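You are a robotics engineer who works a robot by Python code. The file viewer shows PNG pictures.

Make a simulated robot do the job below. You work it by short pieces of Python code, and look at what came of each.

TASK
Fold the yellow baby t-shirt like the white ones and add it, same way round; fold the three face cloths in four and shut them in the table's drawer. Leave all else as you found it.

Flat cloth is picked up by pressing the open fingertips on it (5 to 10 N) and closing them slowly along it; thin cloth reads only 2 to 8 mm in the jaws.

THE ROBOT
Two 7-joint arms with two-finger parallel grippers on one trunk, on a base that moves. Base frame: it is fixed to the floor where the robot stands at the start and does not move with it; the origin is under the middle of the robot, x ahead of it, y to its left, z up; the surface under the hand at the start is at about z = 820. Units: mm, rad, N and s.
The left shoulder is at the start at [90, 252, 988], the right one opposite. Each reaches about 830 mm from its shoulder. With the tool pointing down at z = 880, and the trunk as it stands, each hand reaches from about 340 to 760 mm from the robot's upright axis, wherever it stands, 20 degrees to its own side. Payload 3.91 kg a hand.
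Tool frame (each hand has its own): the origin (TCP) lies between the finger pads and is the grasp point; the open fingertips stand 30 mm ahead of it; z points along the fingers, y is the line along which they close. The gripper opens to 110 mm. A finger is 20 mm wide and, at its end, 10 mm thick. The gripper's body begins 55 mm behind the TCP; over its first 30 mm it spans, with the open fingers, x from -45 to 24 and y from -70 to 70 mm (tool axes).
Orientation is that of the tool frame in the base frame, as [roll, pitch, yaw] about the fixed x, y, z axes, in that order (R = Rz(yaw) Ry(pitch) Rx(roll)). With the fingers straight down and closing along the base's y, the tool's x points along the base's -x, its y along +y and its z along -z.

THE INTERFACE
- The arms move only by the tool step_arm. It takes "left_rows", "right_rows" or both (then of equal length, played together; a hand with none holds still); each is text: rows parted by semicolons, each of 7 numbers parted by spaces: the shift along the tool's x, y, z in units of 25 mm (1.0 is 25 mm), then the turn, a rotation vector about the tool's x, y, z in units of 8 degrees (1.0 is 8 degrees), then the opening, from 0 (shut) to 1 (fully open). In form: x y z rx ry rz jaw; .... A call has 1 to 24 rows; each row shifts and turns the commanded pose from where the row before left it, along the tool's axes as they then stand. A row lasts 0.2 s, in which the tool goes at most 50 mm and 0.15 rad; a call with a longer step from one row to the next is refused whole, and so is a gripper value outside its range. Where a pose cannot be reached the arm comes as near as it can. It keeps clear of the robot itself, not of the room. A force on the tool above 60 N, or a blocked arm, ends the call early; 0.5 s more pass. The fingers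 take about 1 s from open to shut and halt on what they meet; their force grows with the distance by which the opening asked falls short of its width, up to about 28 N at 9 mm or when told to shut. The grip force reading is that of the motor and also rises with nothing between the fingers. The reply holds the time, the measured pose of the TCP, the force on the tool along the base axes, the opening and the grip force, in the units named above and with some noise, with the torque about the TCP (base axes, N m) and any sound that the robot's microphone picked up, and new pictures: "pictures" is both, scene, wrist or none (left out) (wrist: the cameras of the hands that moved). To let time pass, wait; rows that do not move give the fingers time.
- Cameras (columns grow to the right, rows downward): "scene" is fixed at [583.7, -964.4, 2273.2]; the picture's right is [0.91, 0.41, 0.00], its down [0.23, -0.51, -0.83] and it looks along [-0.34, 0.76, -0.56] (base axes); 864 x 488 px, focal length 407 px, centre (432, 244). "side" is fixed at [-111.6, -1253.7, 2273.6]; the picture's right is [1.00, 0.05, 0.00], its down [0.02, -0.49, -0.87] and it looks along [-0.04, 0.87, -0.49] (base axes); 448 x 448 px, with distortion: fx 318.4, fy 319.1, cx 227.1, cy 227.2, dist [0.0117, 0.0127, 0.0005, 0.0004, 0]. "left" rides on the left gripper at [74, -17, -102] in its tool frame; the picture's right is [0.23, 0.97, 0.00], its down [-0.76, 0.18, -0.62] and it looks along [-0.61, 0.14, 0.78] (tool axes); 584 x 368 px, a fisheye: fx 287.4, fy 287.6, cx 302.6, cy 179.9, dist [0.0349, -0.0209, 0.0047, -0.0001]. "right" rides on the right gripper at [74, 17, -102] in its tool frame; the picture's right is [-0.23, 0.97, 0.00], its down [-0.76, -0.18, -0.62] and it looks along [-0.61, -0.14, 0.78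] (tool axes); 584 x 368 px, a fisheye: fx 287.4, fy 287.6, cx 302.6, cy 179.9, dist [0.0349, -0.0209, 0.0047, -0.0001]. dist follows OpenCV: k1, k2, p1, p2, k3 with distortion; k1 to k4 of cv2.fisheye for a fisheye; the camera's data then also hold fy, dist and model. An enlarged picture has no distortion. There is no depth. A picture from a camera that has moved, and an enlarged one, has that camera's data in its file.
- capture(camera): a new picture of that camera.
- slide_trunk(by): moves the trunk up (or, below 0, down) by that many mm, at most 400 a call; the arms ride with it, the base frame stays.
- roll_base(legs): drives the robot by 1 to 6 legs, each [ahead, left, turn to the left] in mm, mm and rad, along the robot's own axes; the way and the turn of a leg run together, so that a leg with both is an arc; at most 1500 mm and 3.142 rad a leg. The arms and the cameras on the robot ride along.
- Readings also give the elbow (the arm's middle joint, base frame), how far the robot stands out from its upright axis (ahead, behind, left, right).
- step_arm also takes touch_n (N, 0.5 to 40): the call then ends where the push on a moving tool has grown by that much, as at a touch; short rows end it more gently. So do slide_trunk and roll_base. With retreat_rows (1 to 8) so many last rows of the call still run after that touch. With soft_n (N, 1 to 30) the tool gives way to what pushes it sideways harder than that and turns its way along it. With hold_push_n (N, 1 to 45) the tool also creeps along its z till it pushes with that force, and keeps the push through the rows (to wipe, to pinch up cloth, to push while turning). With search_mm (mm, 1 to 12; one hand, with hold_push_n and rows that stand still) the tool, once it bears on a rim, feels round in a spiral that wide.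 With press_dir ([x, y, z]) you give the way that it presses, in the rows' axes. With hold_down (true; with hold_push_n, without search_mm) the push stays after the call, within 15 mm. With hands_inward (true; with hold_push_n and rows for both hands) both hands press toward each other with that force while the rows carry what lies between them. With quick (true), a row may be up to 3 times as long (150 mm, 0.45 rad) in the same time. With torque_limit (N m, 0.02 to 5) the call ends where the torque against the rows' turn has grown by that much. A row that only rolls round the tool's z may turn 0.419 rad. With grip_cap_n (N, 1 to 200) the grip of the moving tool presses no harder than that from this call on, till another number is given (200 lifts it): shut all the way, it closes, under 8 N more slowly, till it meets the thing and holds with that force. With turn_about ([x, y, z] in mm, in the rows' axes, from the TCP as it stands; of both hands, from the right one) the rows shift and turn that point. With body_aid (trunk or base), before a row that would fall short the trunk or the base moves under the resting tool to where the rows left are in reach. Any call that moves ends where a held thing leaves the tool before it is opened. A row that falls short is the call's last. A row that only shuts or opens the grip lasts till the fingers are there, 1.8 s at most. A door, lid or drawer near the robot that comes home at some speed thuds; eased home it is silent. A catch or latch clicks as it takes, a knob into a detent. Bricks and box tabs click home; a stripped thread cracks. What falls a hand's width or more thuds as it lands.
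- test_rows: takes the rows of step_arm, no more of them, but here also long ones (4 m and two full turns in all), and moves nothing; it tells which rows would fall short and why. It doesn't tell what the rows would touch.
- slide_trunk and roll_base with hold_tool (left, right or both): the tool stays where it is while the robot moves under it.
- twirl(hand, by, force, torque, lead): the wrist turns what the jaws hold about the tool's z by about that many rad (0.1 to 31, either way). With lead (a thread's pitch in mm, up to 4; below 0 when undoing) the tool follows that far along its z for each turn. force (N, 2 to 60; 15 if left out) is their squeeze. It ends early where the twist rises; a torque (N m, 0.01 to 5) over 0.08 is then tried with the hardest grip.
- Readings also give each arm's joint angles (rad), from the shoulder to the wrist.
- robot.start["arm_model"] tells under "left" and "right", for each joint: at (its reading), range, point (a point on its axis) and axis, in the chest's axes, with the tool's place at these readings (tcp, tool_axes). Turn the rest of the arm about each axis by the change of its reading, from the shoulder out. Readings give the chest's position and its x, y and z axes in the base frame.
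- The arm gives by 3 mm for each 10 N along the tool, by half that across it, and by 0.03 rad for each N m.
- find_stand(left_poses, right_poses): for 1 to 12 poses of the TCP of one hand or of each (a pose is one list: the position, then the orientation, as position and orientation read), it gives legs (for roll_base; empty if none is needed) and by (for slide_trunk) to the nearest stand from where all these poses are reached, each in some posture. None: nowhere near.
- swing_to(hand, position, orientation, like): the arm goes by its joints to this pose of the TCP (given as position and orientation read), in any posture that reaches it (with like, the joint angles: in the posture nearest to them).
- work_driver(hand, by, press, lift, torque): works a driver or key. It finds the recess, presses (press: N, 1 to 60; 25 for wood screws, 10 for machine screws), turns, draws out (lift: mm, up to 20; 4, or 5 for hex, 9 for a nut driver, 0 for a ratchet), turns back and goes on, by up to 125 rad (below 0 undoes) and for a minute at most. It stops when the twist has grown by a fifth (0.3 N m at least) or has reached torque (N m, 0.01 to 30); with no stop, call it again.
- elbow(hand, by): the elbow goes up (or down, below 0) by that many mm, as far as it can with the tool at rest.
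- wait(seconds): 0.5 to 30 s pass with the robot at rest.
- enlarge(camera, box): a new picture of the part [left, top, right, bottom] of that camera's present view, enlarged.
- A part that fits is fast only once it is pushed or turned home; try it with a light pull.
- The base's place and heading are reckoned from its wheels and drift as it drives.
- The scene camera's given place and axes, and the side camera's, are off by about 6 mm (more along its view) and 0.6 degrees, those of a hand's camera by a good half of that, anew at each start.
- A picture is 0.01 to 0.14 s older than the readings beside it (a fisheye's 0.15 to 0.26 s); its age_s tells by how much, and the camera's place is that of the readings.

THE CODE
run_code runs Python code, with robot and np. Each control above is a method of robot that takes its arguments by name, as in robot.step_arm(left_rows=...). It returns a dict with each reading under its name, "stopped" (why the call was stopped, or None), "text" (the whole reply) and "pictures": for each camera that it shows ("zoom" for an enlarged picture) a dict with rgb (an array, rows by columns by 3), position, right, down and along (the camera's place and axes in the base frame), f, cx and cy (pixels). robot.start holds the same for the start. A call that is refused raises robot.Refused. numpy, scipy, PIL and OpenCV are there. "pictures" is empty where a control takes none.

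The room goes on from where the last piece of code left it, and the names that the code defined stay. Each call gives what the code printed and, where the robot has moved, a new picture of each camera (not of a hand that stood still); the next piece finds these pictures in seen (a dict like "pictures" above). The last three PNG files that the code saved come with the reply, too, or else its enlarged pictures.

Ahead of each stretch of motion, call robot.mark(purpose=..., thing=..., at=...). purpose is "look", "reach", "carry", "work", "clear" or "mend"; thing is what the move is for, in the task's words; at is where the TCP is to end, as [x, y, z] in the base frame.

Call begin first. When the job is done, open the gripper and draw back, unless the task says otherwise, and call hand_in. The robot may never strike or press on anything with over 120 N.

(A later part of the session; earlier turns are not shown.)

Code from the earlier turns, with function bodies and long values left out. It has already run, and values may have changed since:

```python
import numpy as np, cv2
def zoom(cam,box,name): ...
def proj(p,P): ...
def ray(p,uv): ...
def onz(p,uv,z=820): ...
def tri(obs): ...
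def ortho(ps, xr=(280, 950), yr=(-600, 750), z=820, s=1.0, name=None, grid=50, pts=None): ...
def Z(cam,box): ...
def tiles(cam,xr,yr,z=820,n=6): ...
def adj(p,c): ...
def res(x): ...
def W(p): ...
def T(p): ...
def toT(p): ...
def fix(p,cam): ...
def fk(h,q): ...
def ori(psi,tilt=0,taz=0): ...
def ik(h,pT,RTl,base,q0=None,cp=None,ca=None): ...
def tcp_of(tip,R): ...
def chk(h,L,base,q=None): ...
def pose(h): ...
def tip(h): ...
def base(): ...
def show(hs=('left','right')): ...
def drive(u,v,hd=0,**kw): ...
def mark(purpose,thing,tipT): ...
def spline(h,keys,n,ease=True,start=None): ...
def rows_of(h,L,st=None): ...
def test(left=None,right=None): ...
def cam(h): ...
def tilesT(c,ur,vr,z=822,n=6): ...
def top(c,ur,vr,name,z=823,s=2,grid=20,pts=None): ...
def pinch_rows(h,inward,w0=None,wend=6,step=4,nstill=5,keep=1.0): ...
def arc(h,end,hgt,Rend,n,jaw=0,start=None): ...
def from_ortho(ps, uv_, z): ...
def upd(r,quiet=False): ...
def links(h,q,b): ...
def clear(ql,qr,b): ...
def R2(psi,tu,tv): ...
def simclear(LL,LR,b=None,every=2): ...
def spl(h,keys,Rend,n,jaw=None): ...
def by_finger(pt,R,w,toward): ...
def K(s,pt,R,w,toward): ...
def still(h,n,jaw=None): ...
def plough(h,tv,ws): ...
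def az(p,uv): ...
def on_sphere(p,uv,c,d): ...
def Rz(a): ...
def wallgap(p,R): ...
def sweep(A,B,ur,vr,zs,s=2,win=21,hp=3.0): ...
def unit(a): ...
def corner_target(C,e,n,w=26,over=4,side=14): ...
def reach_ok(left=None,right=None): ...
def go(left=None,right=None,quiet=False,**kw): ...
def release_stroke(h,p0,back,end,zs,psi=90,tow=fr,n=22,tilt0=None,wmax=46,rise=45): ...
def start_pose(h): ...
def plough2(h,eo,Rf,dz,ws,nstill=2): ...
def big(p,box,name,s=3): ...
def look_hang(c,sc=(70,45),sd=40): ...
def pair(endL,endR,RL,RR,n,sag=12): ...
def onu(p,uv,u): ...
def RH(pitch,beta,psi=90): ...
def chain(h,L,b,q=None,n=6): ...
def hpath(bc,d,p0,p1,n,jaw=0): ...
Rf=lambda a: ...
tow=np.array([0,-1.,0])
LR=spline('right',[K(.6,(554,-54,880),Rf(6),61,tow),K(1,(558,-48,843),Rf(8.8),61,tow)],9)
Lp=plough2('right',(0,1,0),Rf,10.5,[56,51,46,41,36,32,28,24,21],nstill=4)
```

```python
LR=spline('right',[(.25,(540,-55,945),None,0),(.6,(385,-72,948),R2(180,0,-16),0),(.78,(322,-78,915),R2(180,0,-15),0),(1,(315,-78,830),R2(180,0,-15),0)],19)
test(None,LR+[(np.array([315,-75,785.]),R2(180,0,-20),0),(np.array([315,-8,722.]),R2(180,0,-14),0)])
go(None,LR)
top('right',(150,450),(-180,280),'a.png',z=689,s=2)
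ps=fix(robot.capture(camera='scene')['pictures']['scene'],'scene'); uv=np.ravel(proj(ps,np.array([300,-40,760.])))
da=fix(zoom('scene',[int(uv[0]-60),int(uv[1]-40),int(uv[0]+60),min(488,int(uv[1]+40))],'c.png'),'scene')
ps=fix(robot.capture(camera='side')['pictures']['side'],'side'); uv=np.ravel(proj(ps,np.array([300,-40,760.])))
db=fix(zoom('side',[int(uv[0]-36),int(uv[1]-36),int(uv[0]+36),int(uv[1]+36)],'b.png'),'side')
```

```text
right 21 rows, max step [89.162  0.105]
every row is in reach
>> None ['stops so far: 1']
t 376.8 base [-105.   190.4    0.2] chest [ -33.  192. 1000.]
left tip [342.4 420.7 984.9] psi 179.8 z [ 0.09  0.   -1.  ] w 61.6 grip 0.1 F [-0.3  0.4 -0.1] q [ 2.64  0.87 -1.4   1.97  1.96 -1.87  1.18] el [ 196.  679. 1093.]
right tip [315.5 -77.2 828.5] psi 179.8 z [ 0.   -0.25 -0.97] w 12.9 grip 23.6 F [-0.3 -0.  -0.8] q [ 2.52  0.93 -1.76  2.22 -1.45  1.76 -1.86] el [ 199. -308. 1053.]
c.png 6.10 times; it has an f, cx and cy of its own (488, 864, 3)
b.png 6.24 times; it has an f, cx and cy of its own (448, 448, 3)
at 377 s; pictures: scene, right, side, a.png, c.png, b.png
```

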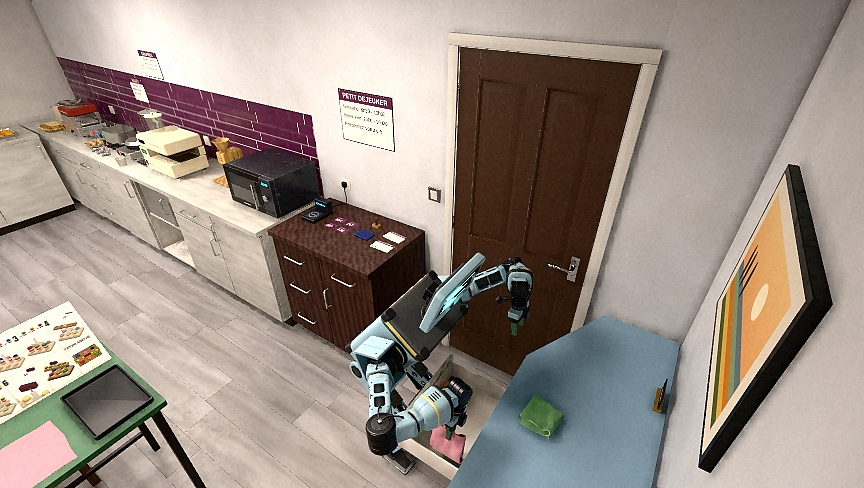

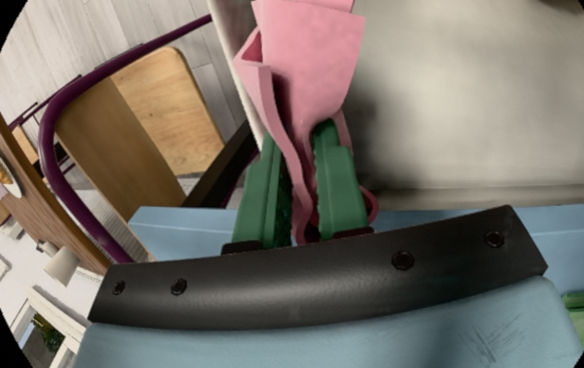

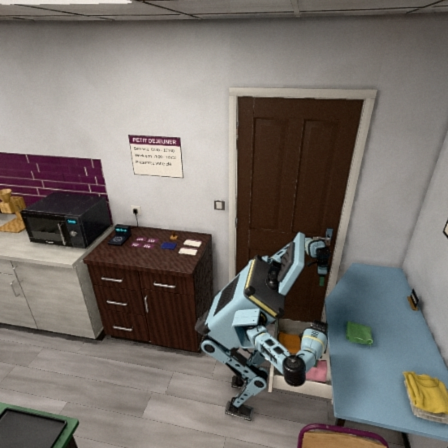

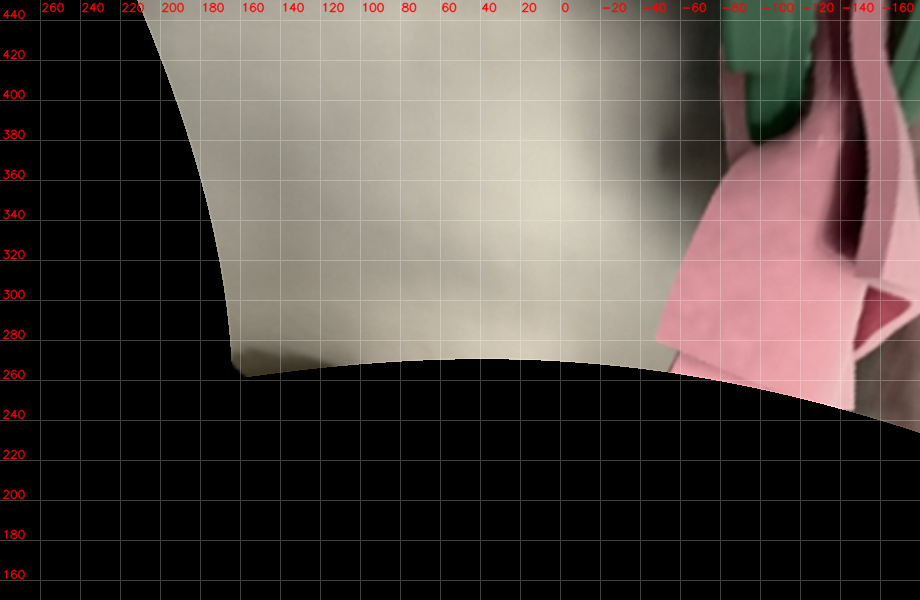

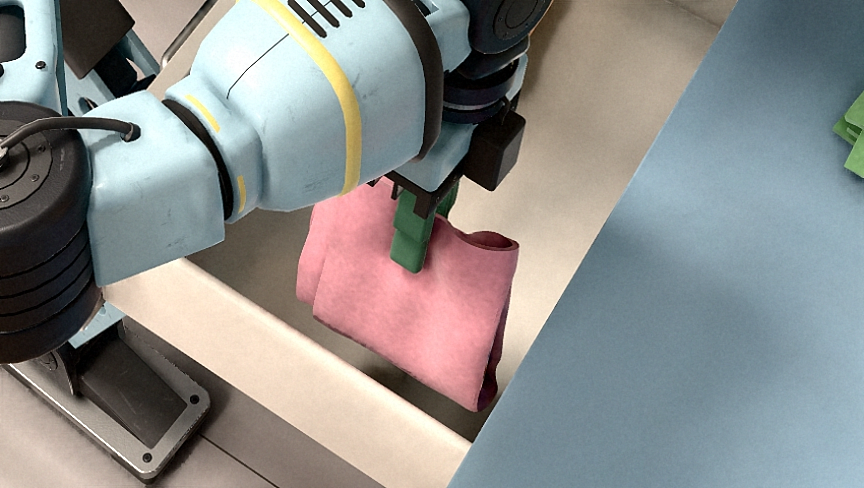

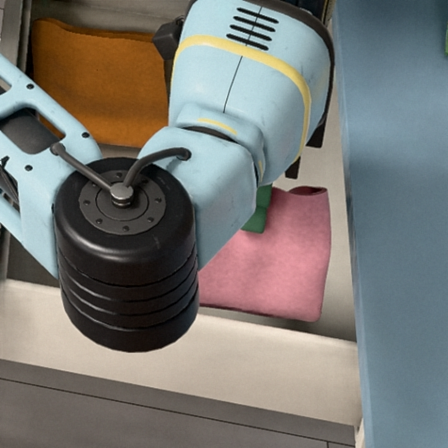

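```python
LR=spline('right',[(.36,(315,-74,786),R2(180,0,-20),0),(.68,(315,-42,752),R2(180,0,-22),0),(1,(315,-8,721),R2(180,0,-14),0)],12)
test(None,LR)
go(None,LR)
zoom('right',[120,0,450,250],'a.png')
ps=fix(robot.capture(camera='scene')['pictures']['scene'],'scene'); uv=np.ravel(proj(ps,np.array([300,-20,720.])))
da=fix(zoom('scene',[int(uv[0]-45),int(uv[1]-28),int(uv[0]+45),min(488,int(uv[1]+28))],'c.png'),'scene')
zoom('left',[0,0,200,120],'b.png')
```

```text
right 12 rows, max step [17.174  0.041]
every row is in reach
>> None ['stops so far: 1']
t 379.8 base [-105.   190.4    0.2] chest [ -33.  192. 1000.]
left tip [342.4 420.8 985. ] psi 179.8 z [ 0.09  0.   -1.  ] w 61.6 grip 0.0 F [-0.4  0.2 -0.2] q [ 2.64  0.87 -1.4   1.97  1.96 -1.87  1.18] el [ 196.  679. 1093.]
right tip [315.5  -8.6 721.6] psi 179.9 z [-0.   -0.25 -0.97] w 12.7 grip 23.4 F [ 0.1 -0.2 -0.7] q [ 2.29  0.7  -1.84  2.17 -1.66  1.6  -1.66] el [ 259. -250. 1003.]
a.png 1.35 times; it has an f, cx and cy of its own (584, 584, 3)
c.png 8.71 times; it has an f, cx and cy of its own (488, 864, 3)
b.png 1.06 times; it has an f, cx and cy of its own (584, 584, 3)
at 380 s; pictures: scene, right, side, a.png, c.png, b.png
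```

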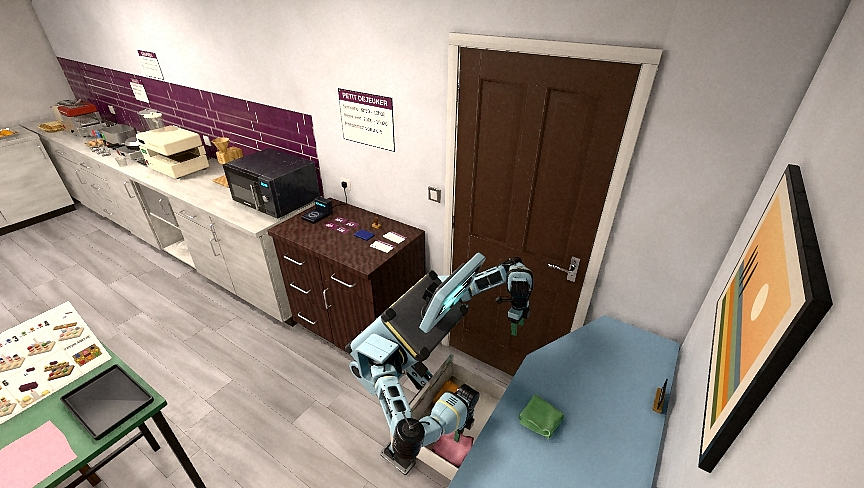

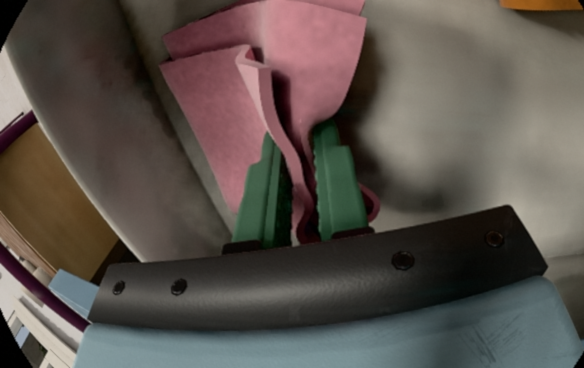

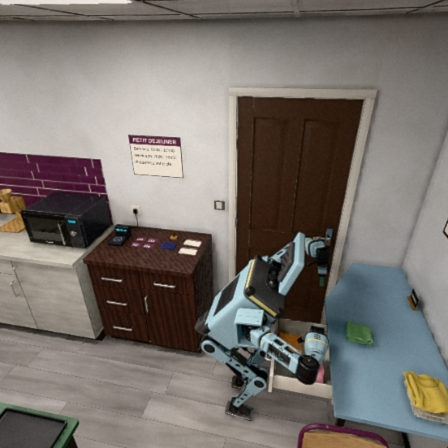

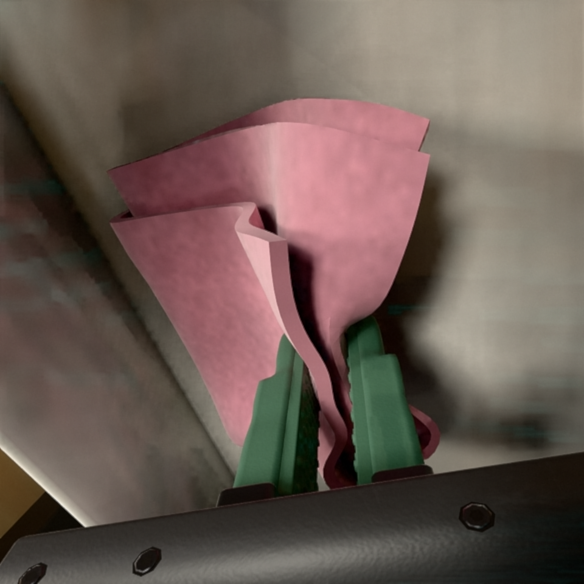

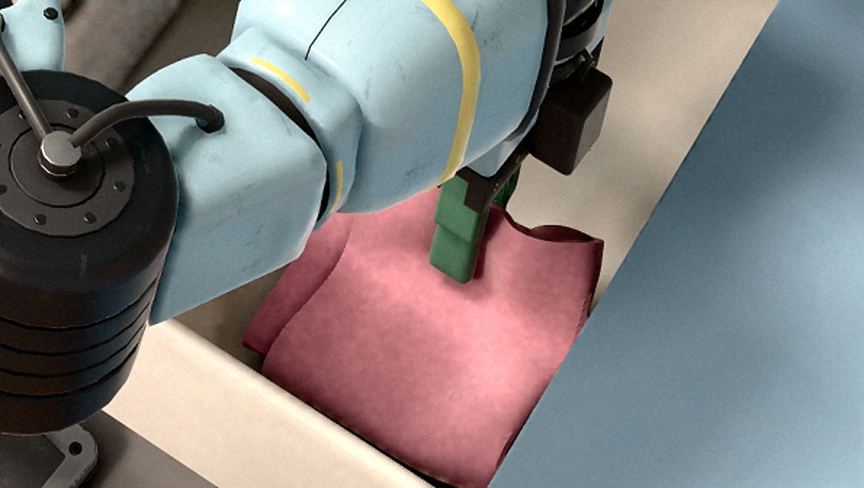

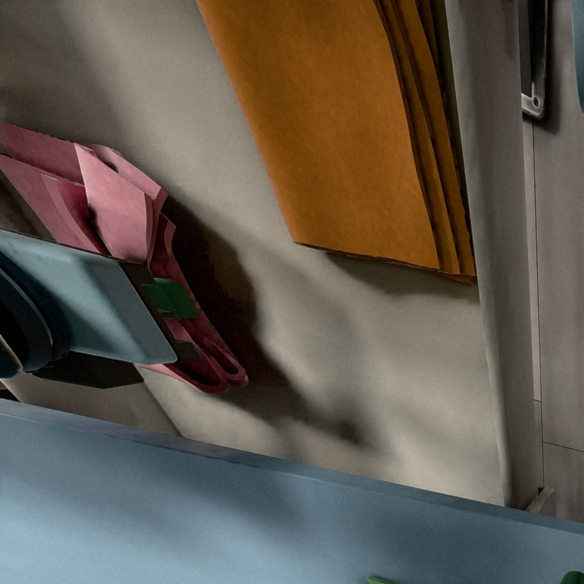

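```python
Rr=R2(180,0,-14)
LR=spline('right',[(.06,(315,-8,721),Rr,40),(.18,(315,-6,721),Rr,66),(.5,(315,42,722),R2(180,0,-6),66),(.75,(315,48,780),R2(180,0,-2),64),(1,(318,30,860),R2(180,0,0),63)],14)
test(None,LR)
mark('clear','pink face cloth',(318,30,860))
go(None,LR)
zoom('right',[100,0,420,200],'a.png')
top('right',(200,440),(-150,100),'b.png',z=697,s=3)
zoom('left',[0,0,160,100],'c.png')
```

```text
right 14 rows, max step [24.431  0.039]
every row is in reach
>> None ['stops so far: 1']
t 383.8 base [-105.   190.4    0.2] chest [ -33.  192. 1000.]
left tip [342.4 420.9 984.9] psi 179.8 z [ 0.09  0.   -1.  ] w 61.6 grip 0.0 F [-0.3  0.4 -0.2] q [ 2.64  0.87 -1.4   1.97  1.96 -1.87  1.18] el [ 196.  679. 1092.]
right tip [317.9  30.9 860.4] psi -179.9 z [ 0.   -0.01 -1.  ] w 63.3 grip 0.0 F [-0.1 -0.  -0.1] q [ 2.48  0.75 -1.57  2.15 -1.3   1.62 -1.74] el [ 238. -264. 1059.]
a.png 1.36 times; it has an f, cx and cy of its own (584, 584, 3)
c.png 1.11 times; it has an f, cx and cy of its own (584, 584, 3)
at 384 s; pictures: scene, right, side, a.png, b.png, c.png
```

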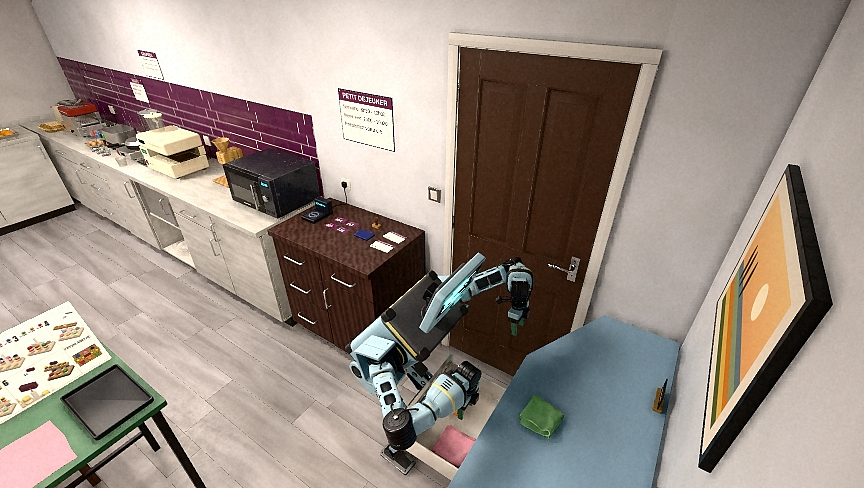

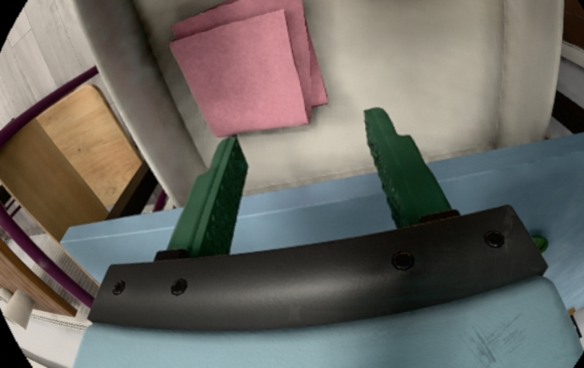

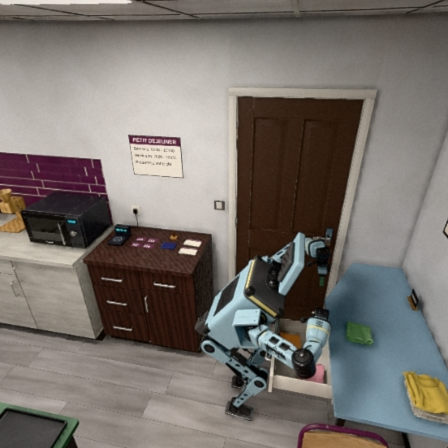

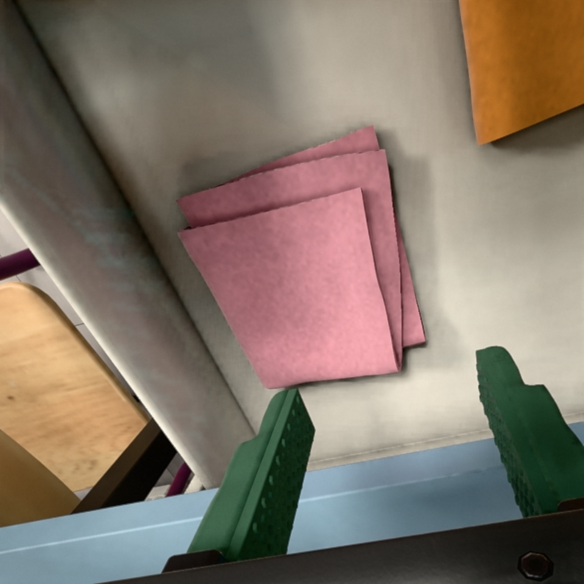

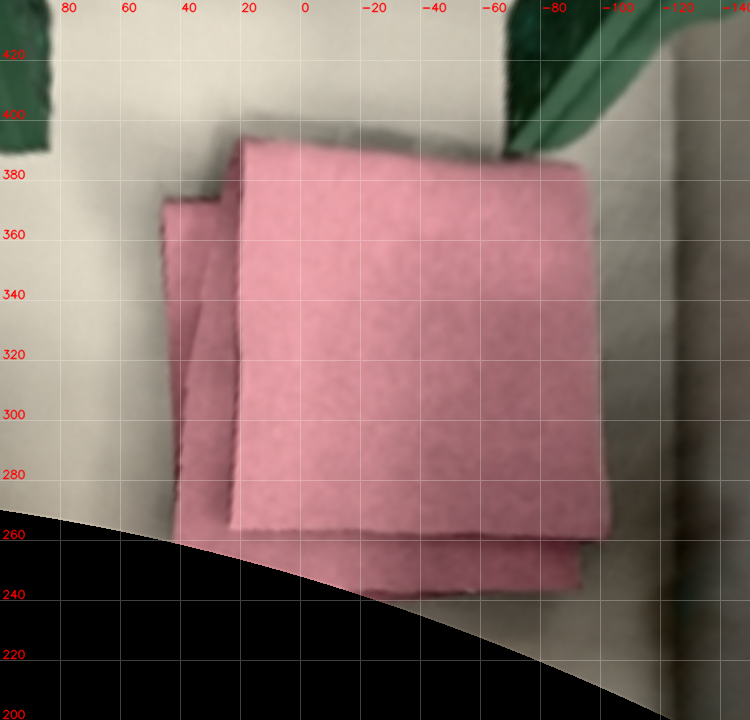

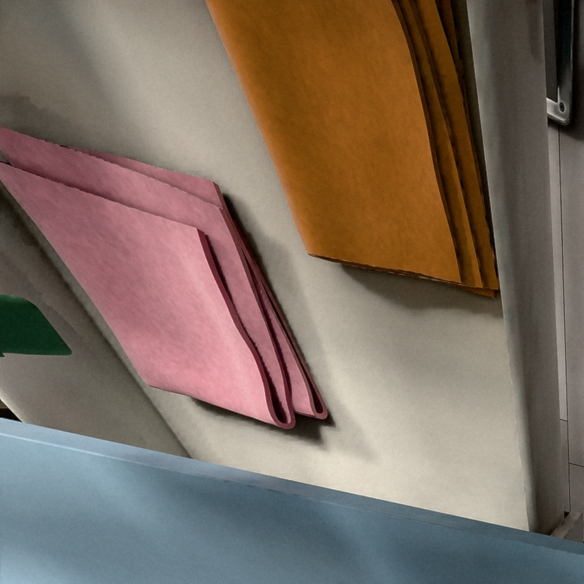

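```python
zr=toT(Z('right',[100,0,420,200])); zl=toT(Z('left',[0,0,160,100]))
pts={'L2':((373,126),(218,182)),'L3':((386,150),(223,206)),'L4':((360,188),(201,228)),'far bottom':((425,343),(326,418)),'far top':((400,372),(288,427)),'crease far':((266,388),(148,385))}
for n,(a,b_) in pts.items():
    X,er=tri([(zr,a),(zl,b_)]); print(n,np.round(X,1),np.round(er,1),np.round(onz(zr,a,{'L2':694,'L3':698,'L4':702,'far bottom':696,'far top':708,'crease far':708}[n]),1))
print(np.round(onz(zr,(178,201),700)),np.round(onz(zr,(178,233),702)))
p=zoom('left',[30,20,100,75],'a.png'); p=zoom('right',[270,0,340,60],'b.png')
```

```text
L2 [234.7  38.7 693. ] [2.3 2.3] [237.1  38.7 694. ]
L3 [246.7  43.9 703.5] [2.7 2.7] [249.6  43.6 698. ]
L4 [261.3  24.5 708.3] [2.3 2.3] [264.1  23.7 702. ]
far bottom [371.1  46.4 696.7] [3.7 3.7] [375.3  45.7 696. ]
far top [381.2  23.9 717.8] [3.1 3.1] [389.7  22.2 708. ]
crease far [373.1 -83.2 718.8] [1.2 1.2] [379.5 -89.  708. ]
[245. -91. 700.] [ 261. -100.  702.]
a.png 2.80 times; it has an f, cx and cy of its own (584, 584, 3)
b.png 7.29 times; it has an f, cx and cy of its own (584, 584, 3)
at 384 s; pictures: a.png, b.png
```

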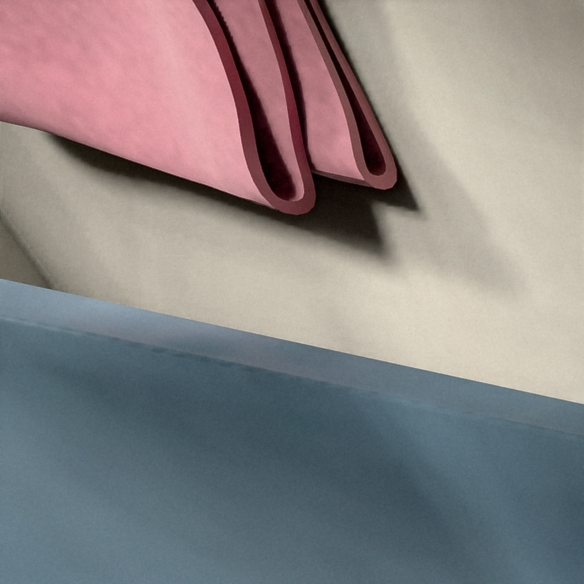

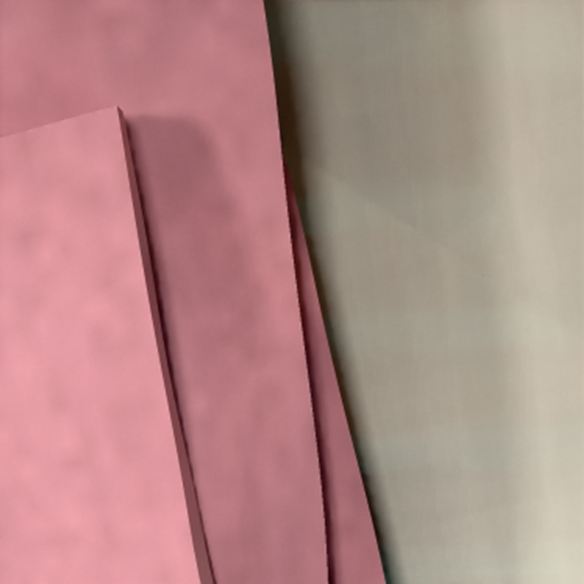

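```python
Rf=lambda a: Rz(-5)@R2(180,0,a)
e=unit([0.087,1,0])
LR=spline('right',[(.3,(380,65,890),None,64),K(.8,(545,168,885),Rf(6),64,e),K(1,(567,177,858),Rf(8.4),64,e)],14)
test(None,LR+[(by_finger((568,177,836),Rf(8.4),64,e),Rf(8.4),64),(by_finger((568,177,836),Rf(22),21,e),Rf(22),21)]); simclear(still('left',14),LR)
mark('reach','green face cloth',(566,165,832))
go(None,LR)
top('right',(470,670),(80,300),'a.png',z=832,s=4)
zoom('left',[20,80,200,230],'b.png')
```

```text
right 16 rows, max step [37.066  0.237]
every row is in reach
[(0, 0, 0, 242), (2, 0, 0, 228), (4, 0, 0, 213), (6, 0, 0, 209), (8, 0, 0, 217), (10, 0, 0, 221), (12, 0, 0, 231), (13, 0, 0, 235)]
[ 2.64  0.87 -1.41  1.97  1.96 -1.87  1.17] [ 2.35  0.12 -1.58  0.84 -1.36  1.57 -2.32]
>> None ['stops so far: 1']
t 386.9 base [-105.   190.4    0.2] chest [-33. 192. 999.]
left tip [342.4 420.8 985. ] psi 179.8 z [ 0.09  0.   -1.  ] w 61.6 grip 0.1 F [-0.3  0.2 -0.3] q [ 2.64  0.87 -1.4   1.97  1.96 -1.87  1.18] el [ 196.  678. 1092.]
right tip [564.9 144.2 853. ] psi 174.7 z [ 0.01  0.15 -0.99] w 63.3 grip 0.0 F [0.1 0.1 0. ] q [ 2.34  0.12 -1.56  0.85 -1.39  1.57 -2.31] el [ 315.  -71. 1033.]
b.png 1.73 times; it has an f, cx and cy of its own (584, 584, 3)
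at 387 s; pictures: scene, right, side, a.png, b.png
```

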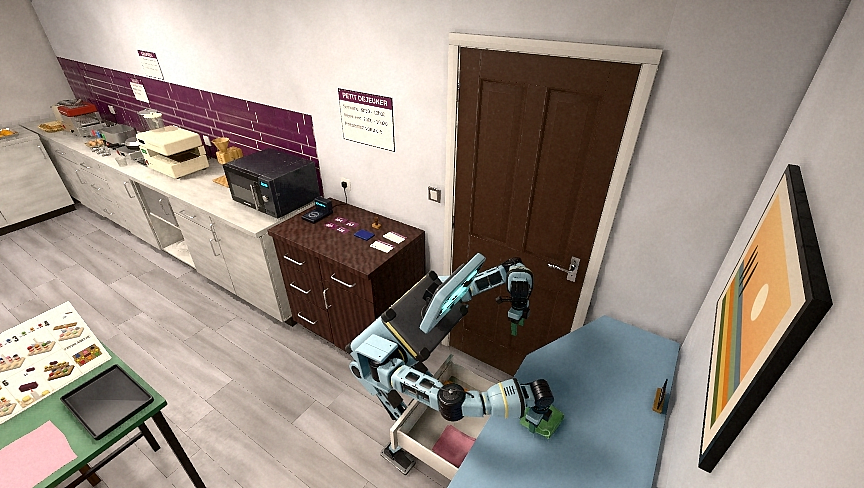

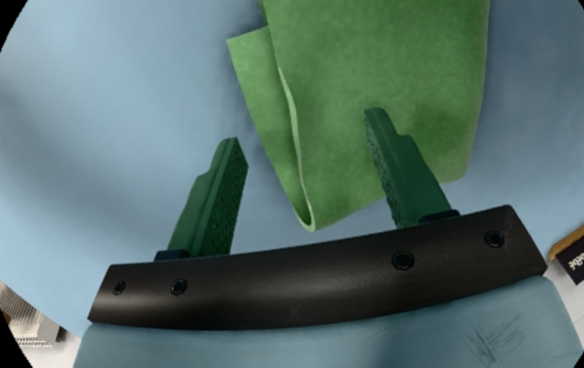

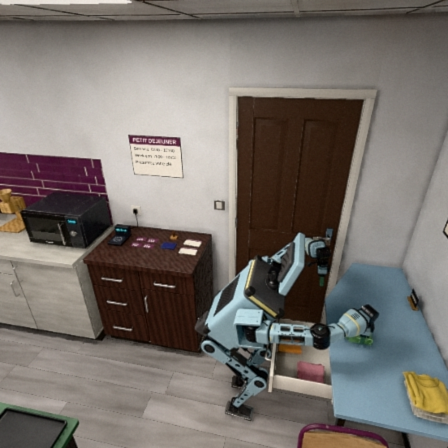

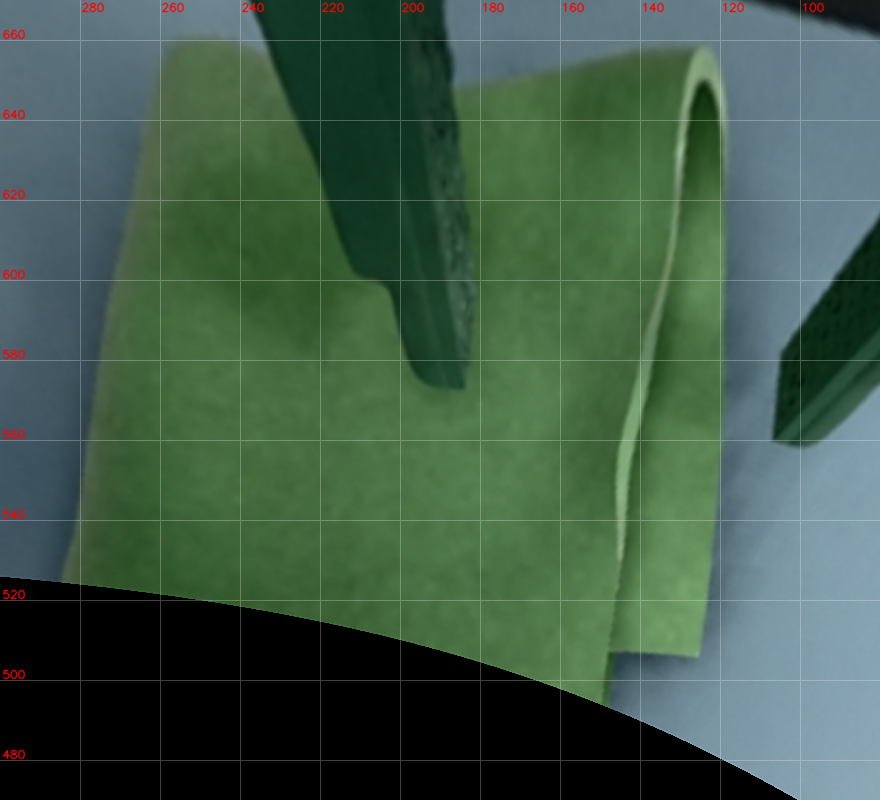

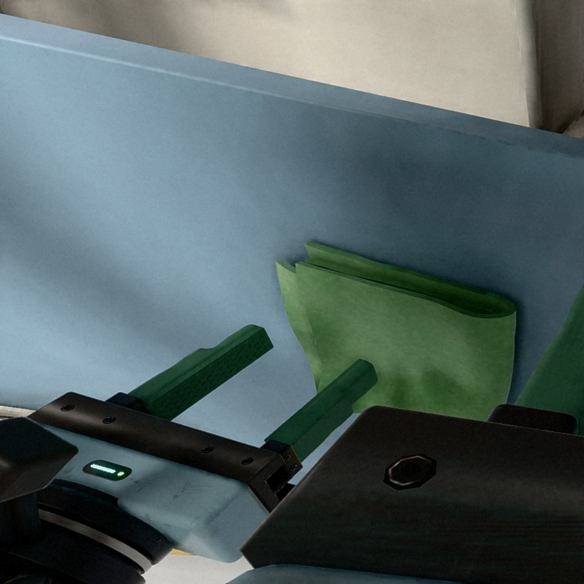

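```python
go(None,spline('right',[K(1,(568,178,843),Rf(8.4),64,e)],3),quiet=True)
Lp=plough2('right',-e,Rf,10.5,[59,54,49,44,39,34,29,25,21],nstill=4)
r=go(None,Lp,hold_push_n=8)
zoom('right',[150,0,450,250],'a.png')
```

```text
>> None ['stops so far: 1']
>> None ['stops so far: 1']
t 391.7 base [-105.   190.4    0.2] chest [-33. 192. 999.]
left tip [341.8 420.8 985.5] psi 179.8 z [ 0.09  0.   -1.  ] w 61.6 grip 0.1 F [-0.2 -0.3 -0.5] q [ 2.64  0.87 -1.4   1.97  1.96 -1.87  1.18] el [ 196.  678. 1092.]
right tip [567.1 170.3 831.4] psi 174.8 z [ 0.04  0.36 -0.93] w 15.1 grip 26.0 F [ 0.1 -0.3  8.9] q [ 2.25  0.21 -1.47  0.96 -1.36  1.39 -2.3 ] el [ 316.  -98. 1003.]
a.png 1.53 times; it has an f, cx and cy of its own (584, 584, 3)
at 392 s; pictures: scene, right, side, a.png
```

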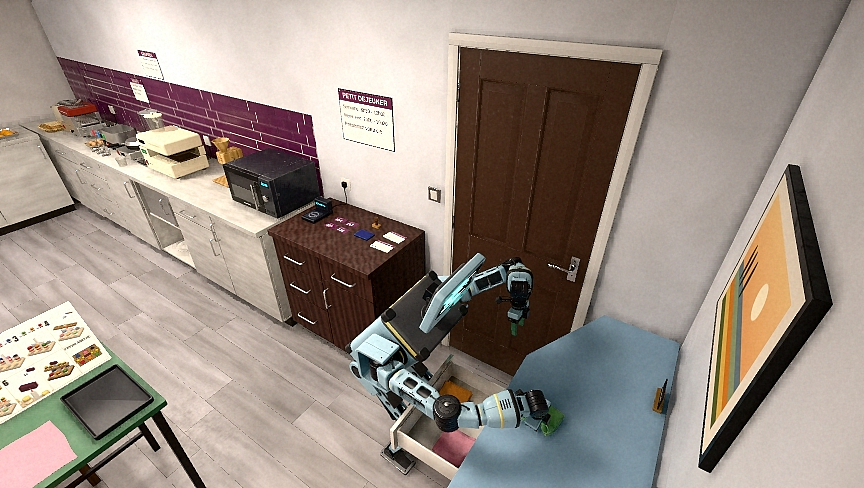

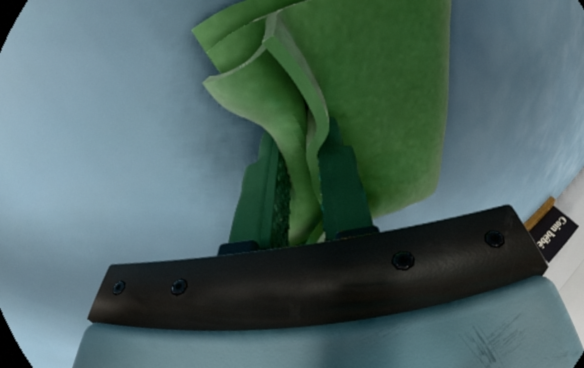

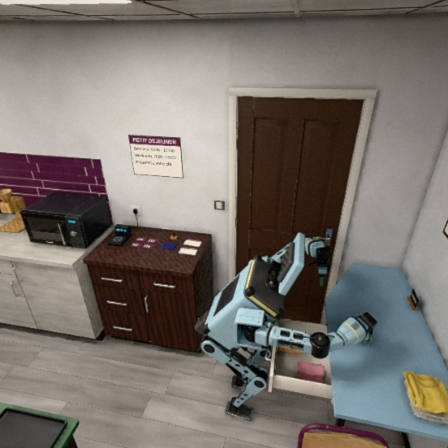

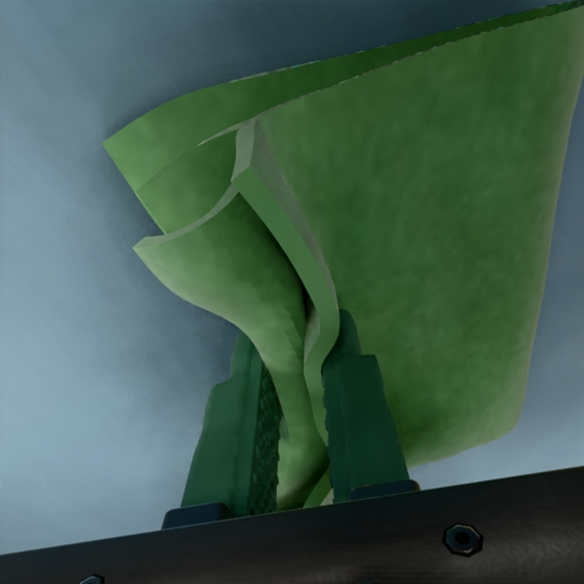

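```python
mark('carry','green face cloth',(338,150,721))
go(None,spline('right',[(1,(565,177,882),Rz(-4)@R2(180,0,20),0)],5))
zoom('right',[120,0,450,250],'a.png')
ps=fix(robot.capture(camera='scene')['pictures']['scene'],'scene'); uv=np.ravel(proj(ps,np.array([565,190,850.])))
zoom('scene',[int(uv[0]-40),int(uv[1]-24),int(uv[0]+40),int(uv[1]+24)],'b.png')
zoom('left',[50,100,190,220],'c.png')
```

```text
>> None ['stops so far: 1']
t 393.2 base [-105.   190.4    0.2] chest [-32. 192. 998.]
left tip [342.5 421.  985. ] psi 179.8 z [ 0.09  0.   -1.  ] w 61.6 grip 0.1 F [-0.1 -0.1 -0.5] q [ 2.64  0.86 -1.4   1.97  1.96 -1.87  1.18] el [ 196.  678. 1092.]
right tip [564.9 175.9 880.2] psi 175.8 z [ 0.02  0.33 -0.94] w 14.2 grip 22.8 F [ 0.3  0.  -0.1] q [ 2.33  0.14 -1.45  0.87 -1.33  1.5  -2.32] el [ 315.  -78. 1031.]
a.png 1.35 times; it has an f, cx and cy of its own (584, 584, 3)
b.png 10.17 times; it has an f, cx and cy of its own (488, 864, 3)
c.png 2.52 times; it has an f, cx and cy of its own (584, 584, 3)
at 393 s; pictures: scene, right, side, a.png, b.png, c.png
```

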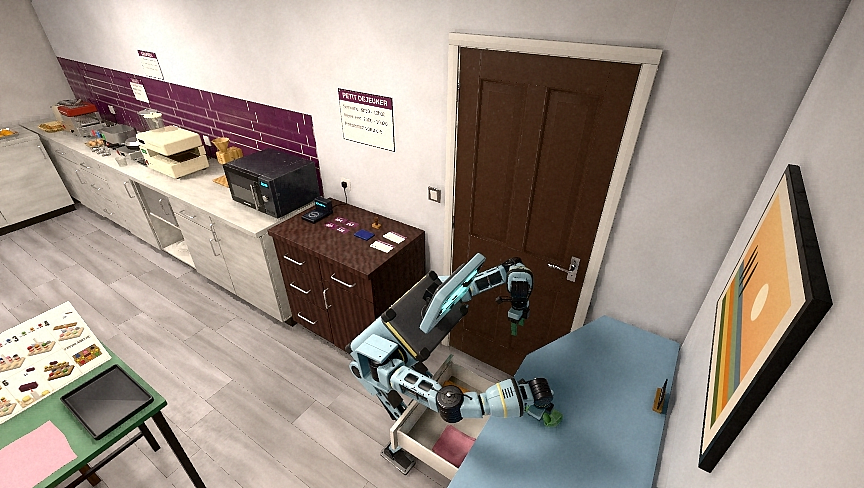

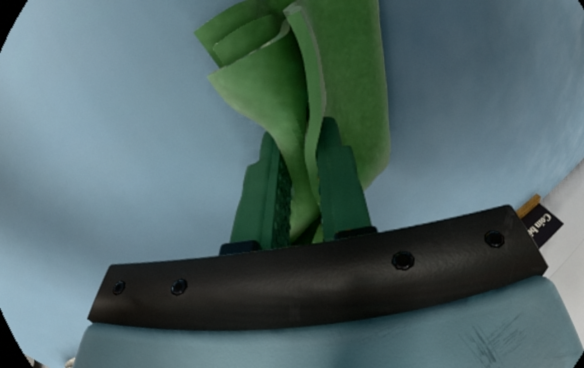

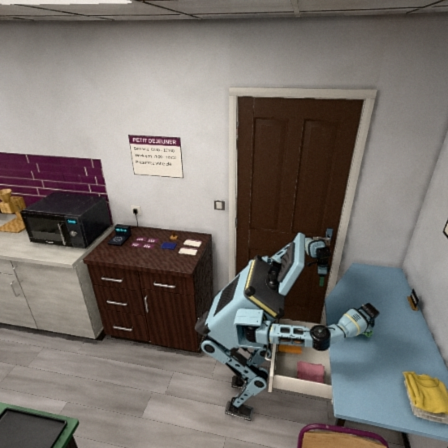

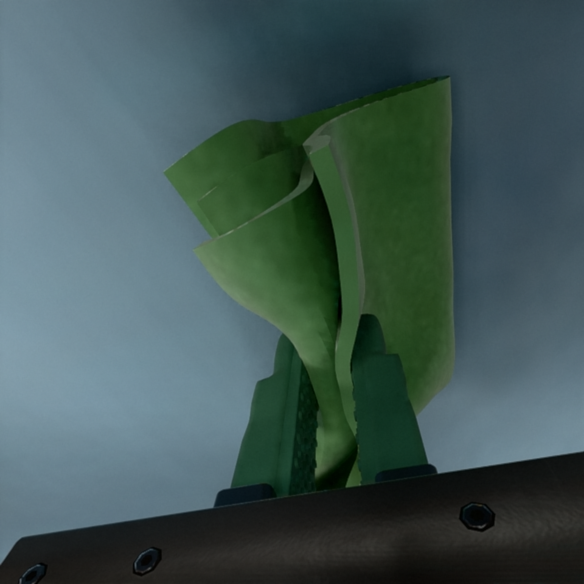

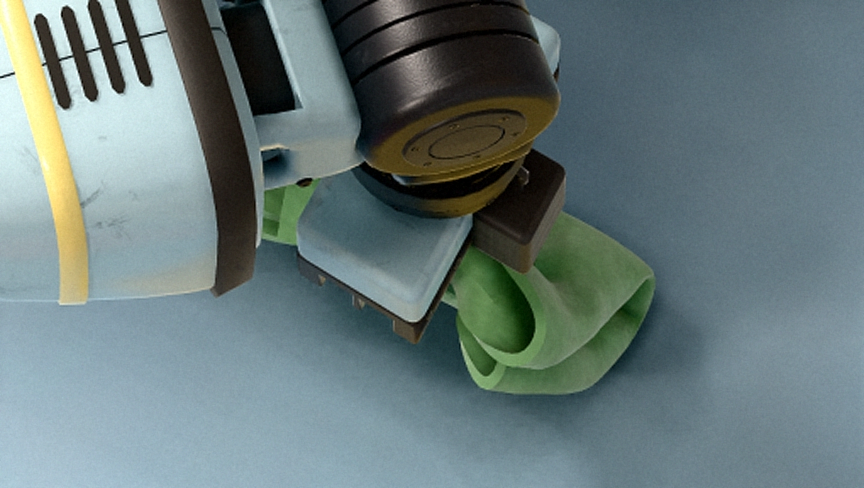

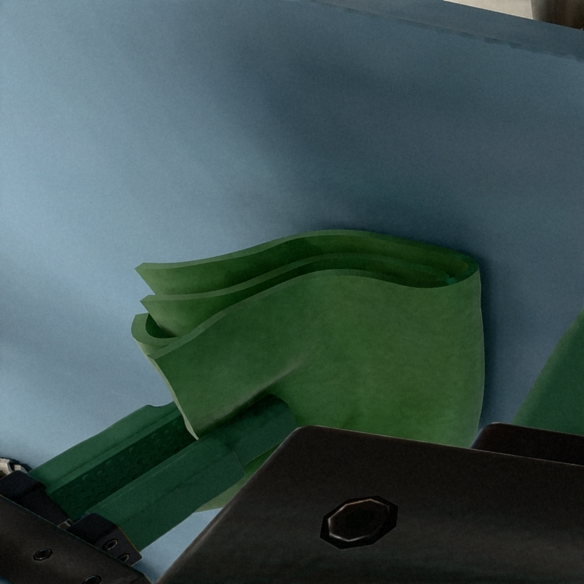

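```python
Rg=R2(181,0,15)
LR=spline('right',[(.25,(550,188,950),None,0),(.6,(400,212,953),Rg,0),(.78,(330,220,925),Rg,0),(1,(327,222,835),Rg,0)],19)
test(None,LR+[(np.array([330,220,790.]),R2(181,0,20),0),(np.array([338,146,722.]),R2(181,0,14),0)]); simclear(still('left',19),LR)
```

```text
right 21 rows, max step [98.003  0.105]
every row is in reach
[(0, 0, 0, 222), (2, 0, 0, 212), (4, 0, 0, 201), (6, 0, 0, 182), (8, 0, 0, 137), (10, 0, 0, 92), (12, 0, 0, 75), (14, 0, 0, 83), (16, 0, 0, 103), (18, 0, 0, 118), (18, 0, 0, 118)]
[ 2.64  0.87 -1.4   1.97  1.96 -1.87  1.17] [ 2.34  0.34 -1.53  1.93 -1.43  1.35 -1.56]
at 393 s; pictures: scene, side
```

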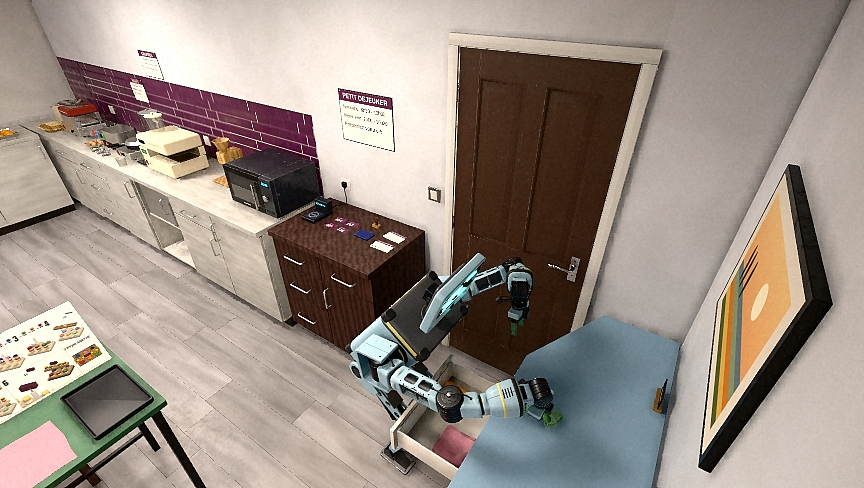

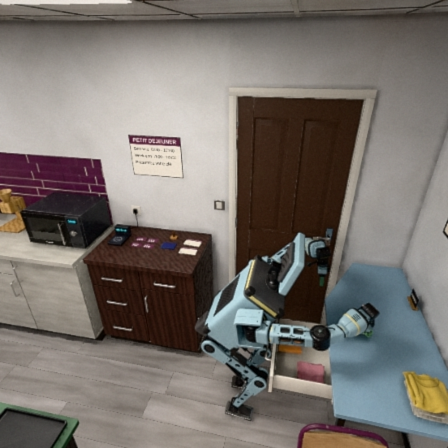

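```python
go(None,LR)
zoom('right',[120,0,480,250],'a.png')
ps=fix(robot.capture(camera='scene')['pictures']['scene'],'scene'); uv=np.ravel(proj(ps,np.array([320,200,760.])))
da=fix(zoom('scene',[int(uv[0]-50),int(uv[1]-30),int(uv[0]+50),int(uv[1]+30)],'b.png'),'scene')
zoom('left',[0,0,220,140],'c.png')
```

```text
>> None ['stops so far: 1']
t 397.5 base [-105.   190.4    0.2] chest [-33. 192. 999.]
left tip [342.5 421.  984.9] psi 179.8 z [ 0.09  0.   -1.  ] w 61.6 grip 0.0 F [-0.2 -0.  -0.4] q [ 2.64  0.87 -1.4   1.97  1.96 -1.87  1.18] el [ 196.  679. 1092.]
right tip [327.2 220.9 835.1] psi -178.8 z [-0.    0.26 -0.97] w 13.9 grip 22.3 F [0.4 0.2 0. ] q [ 2.34  0.35 -1.53  1.93 -1.42  1.35 -1.57] el [ 304. -143. 1031.]
a.png 1.21 times; it has an f, cx and cy of its own (584, 584, 3)
b.png 8.13 times; it has an f, cx and cy of its own (488, 864, 3)
c.png 1.02 times; it has an f, cx and cy of its own (584, 584, 3)
at 398 s; pictures: scene, right, side, a.png, b.png, c.png
```

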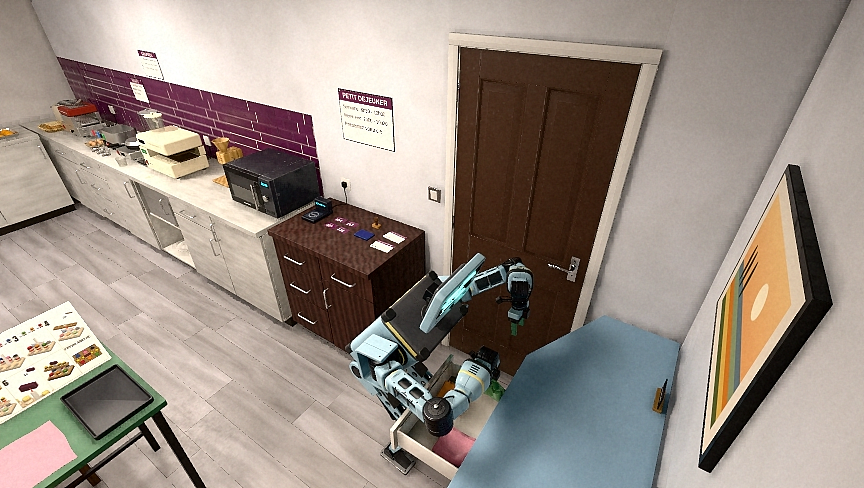

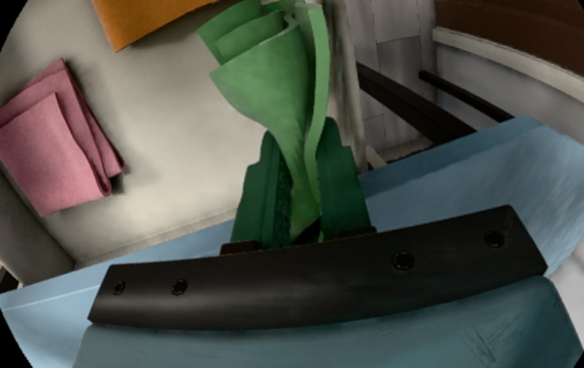

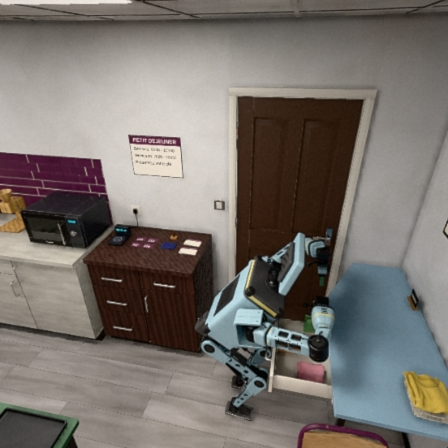

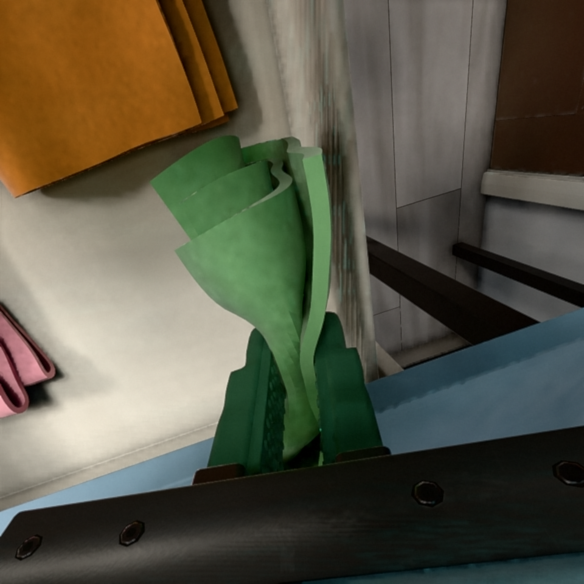

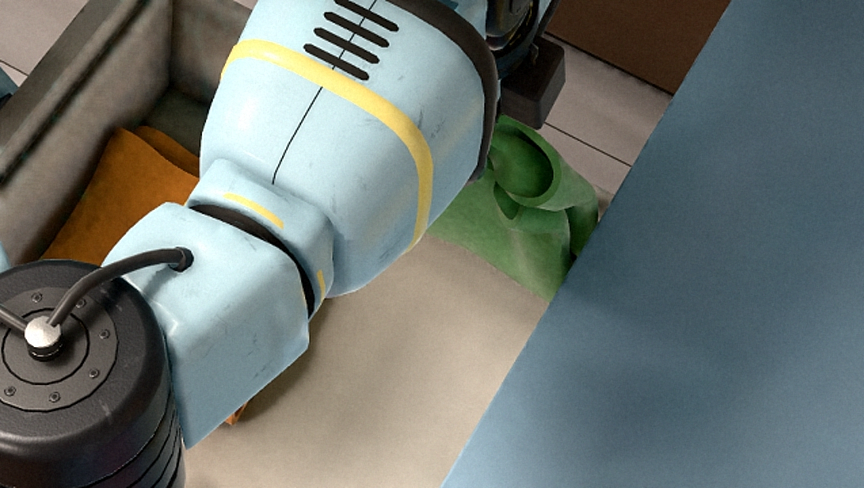

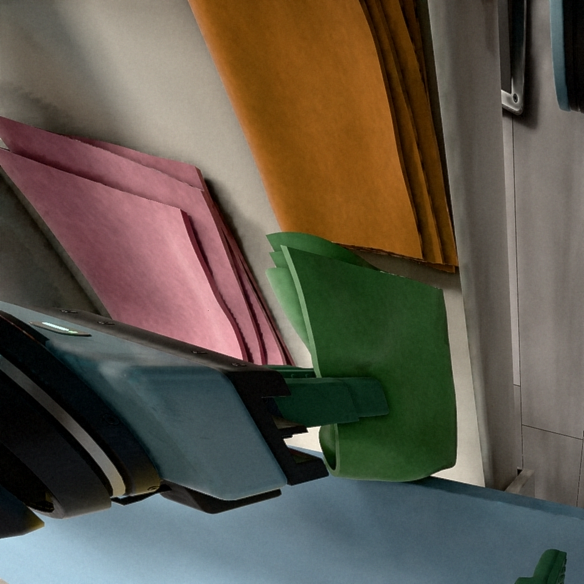

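```python
LR=spline('right',[(.36,(330,218,788),R2(181,0,20),0),(.68,(335,183,753),R2(181,0,22),0),(1,(337,146,722),R2(181,1,14),0)],12)
test(None,LR)
go(None,LR)
zoom('right',[120,0,480,250],'a.png')
zoom('left',[0,0,220,140],'c.png')
```

```text
right 12 rows, max step [18.416  0.041]
every row is in reach
>> None ['stops so far: 1']
t 400.9 base [-105.   190.4    0.2] chest [-32. 192. 998.]
left tip [342.5 421.  984.9] psi 179.8 z [ 0.09  0.   -1.  ] w 61.6 grip 0.0 F [-0.2  0.1 -0.6] q [ 2.64  0.86 -1.4   1.97  1.96 -1.87  1.18] el [ 196.  678. 1091.]
right tip [337.5 145.7 722. ] psi -178.9 z [ 0.01  0.24 -0.97] w 13.7 grip 22.2 F [0.5 0.1 0.2] q [ 2.16  0.56 -1.68  2.04 -1.66  1.22 -1.67] el [ 283. -209.  970.]
a.png 1.21 times; it has an f, cx and cy of its own (584, 584, 3)
c.png 1.02 times; it has an f, cx and cy of its own (584, 584, 3)
at 401 s; pictures: scene, right, side, a.png, c.png
```

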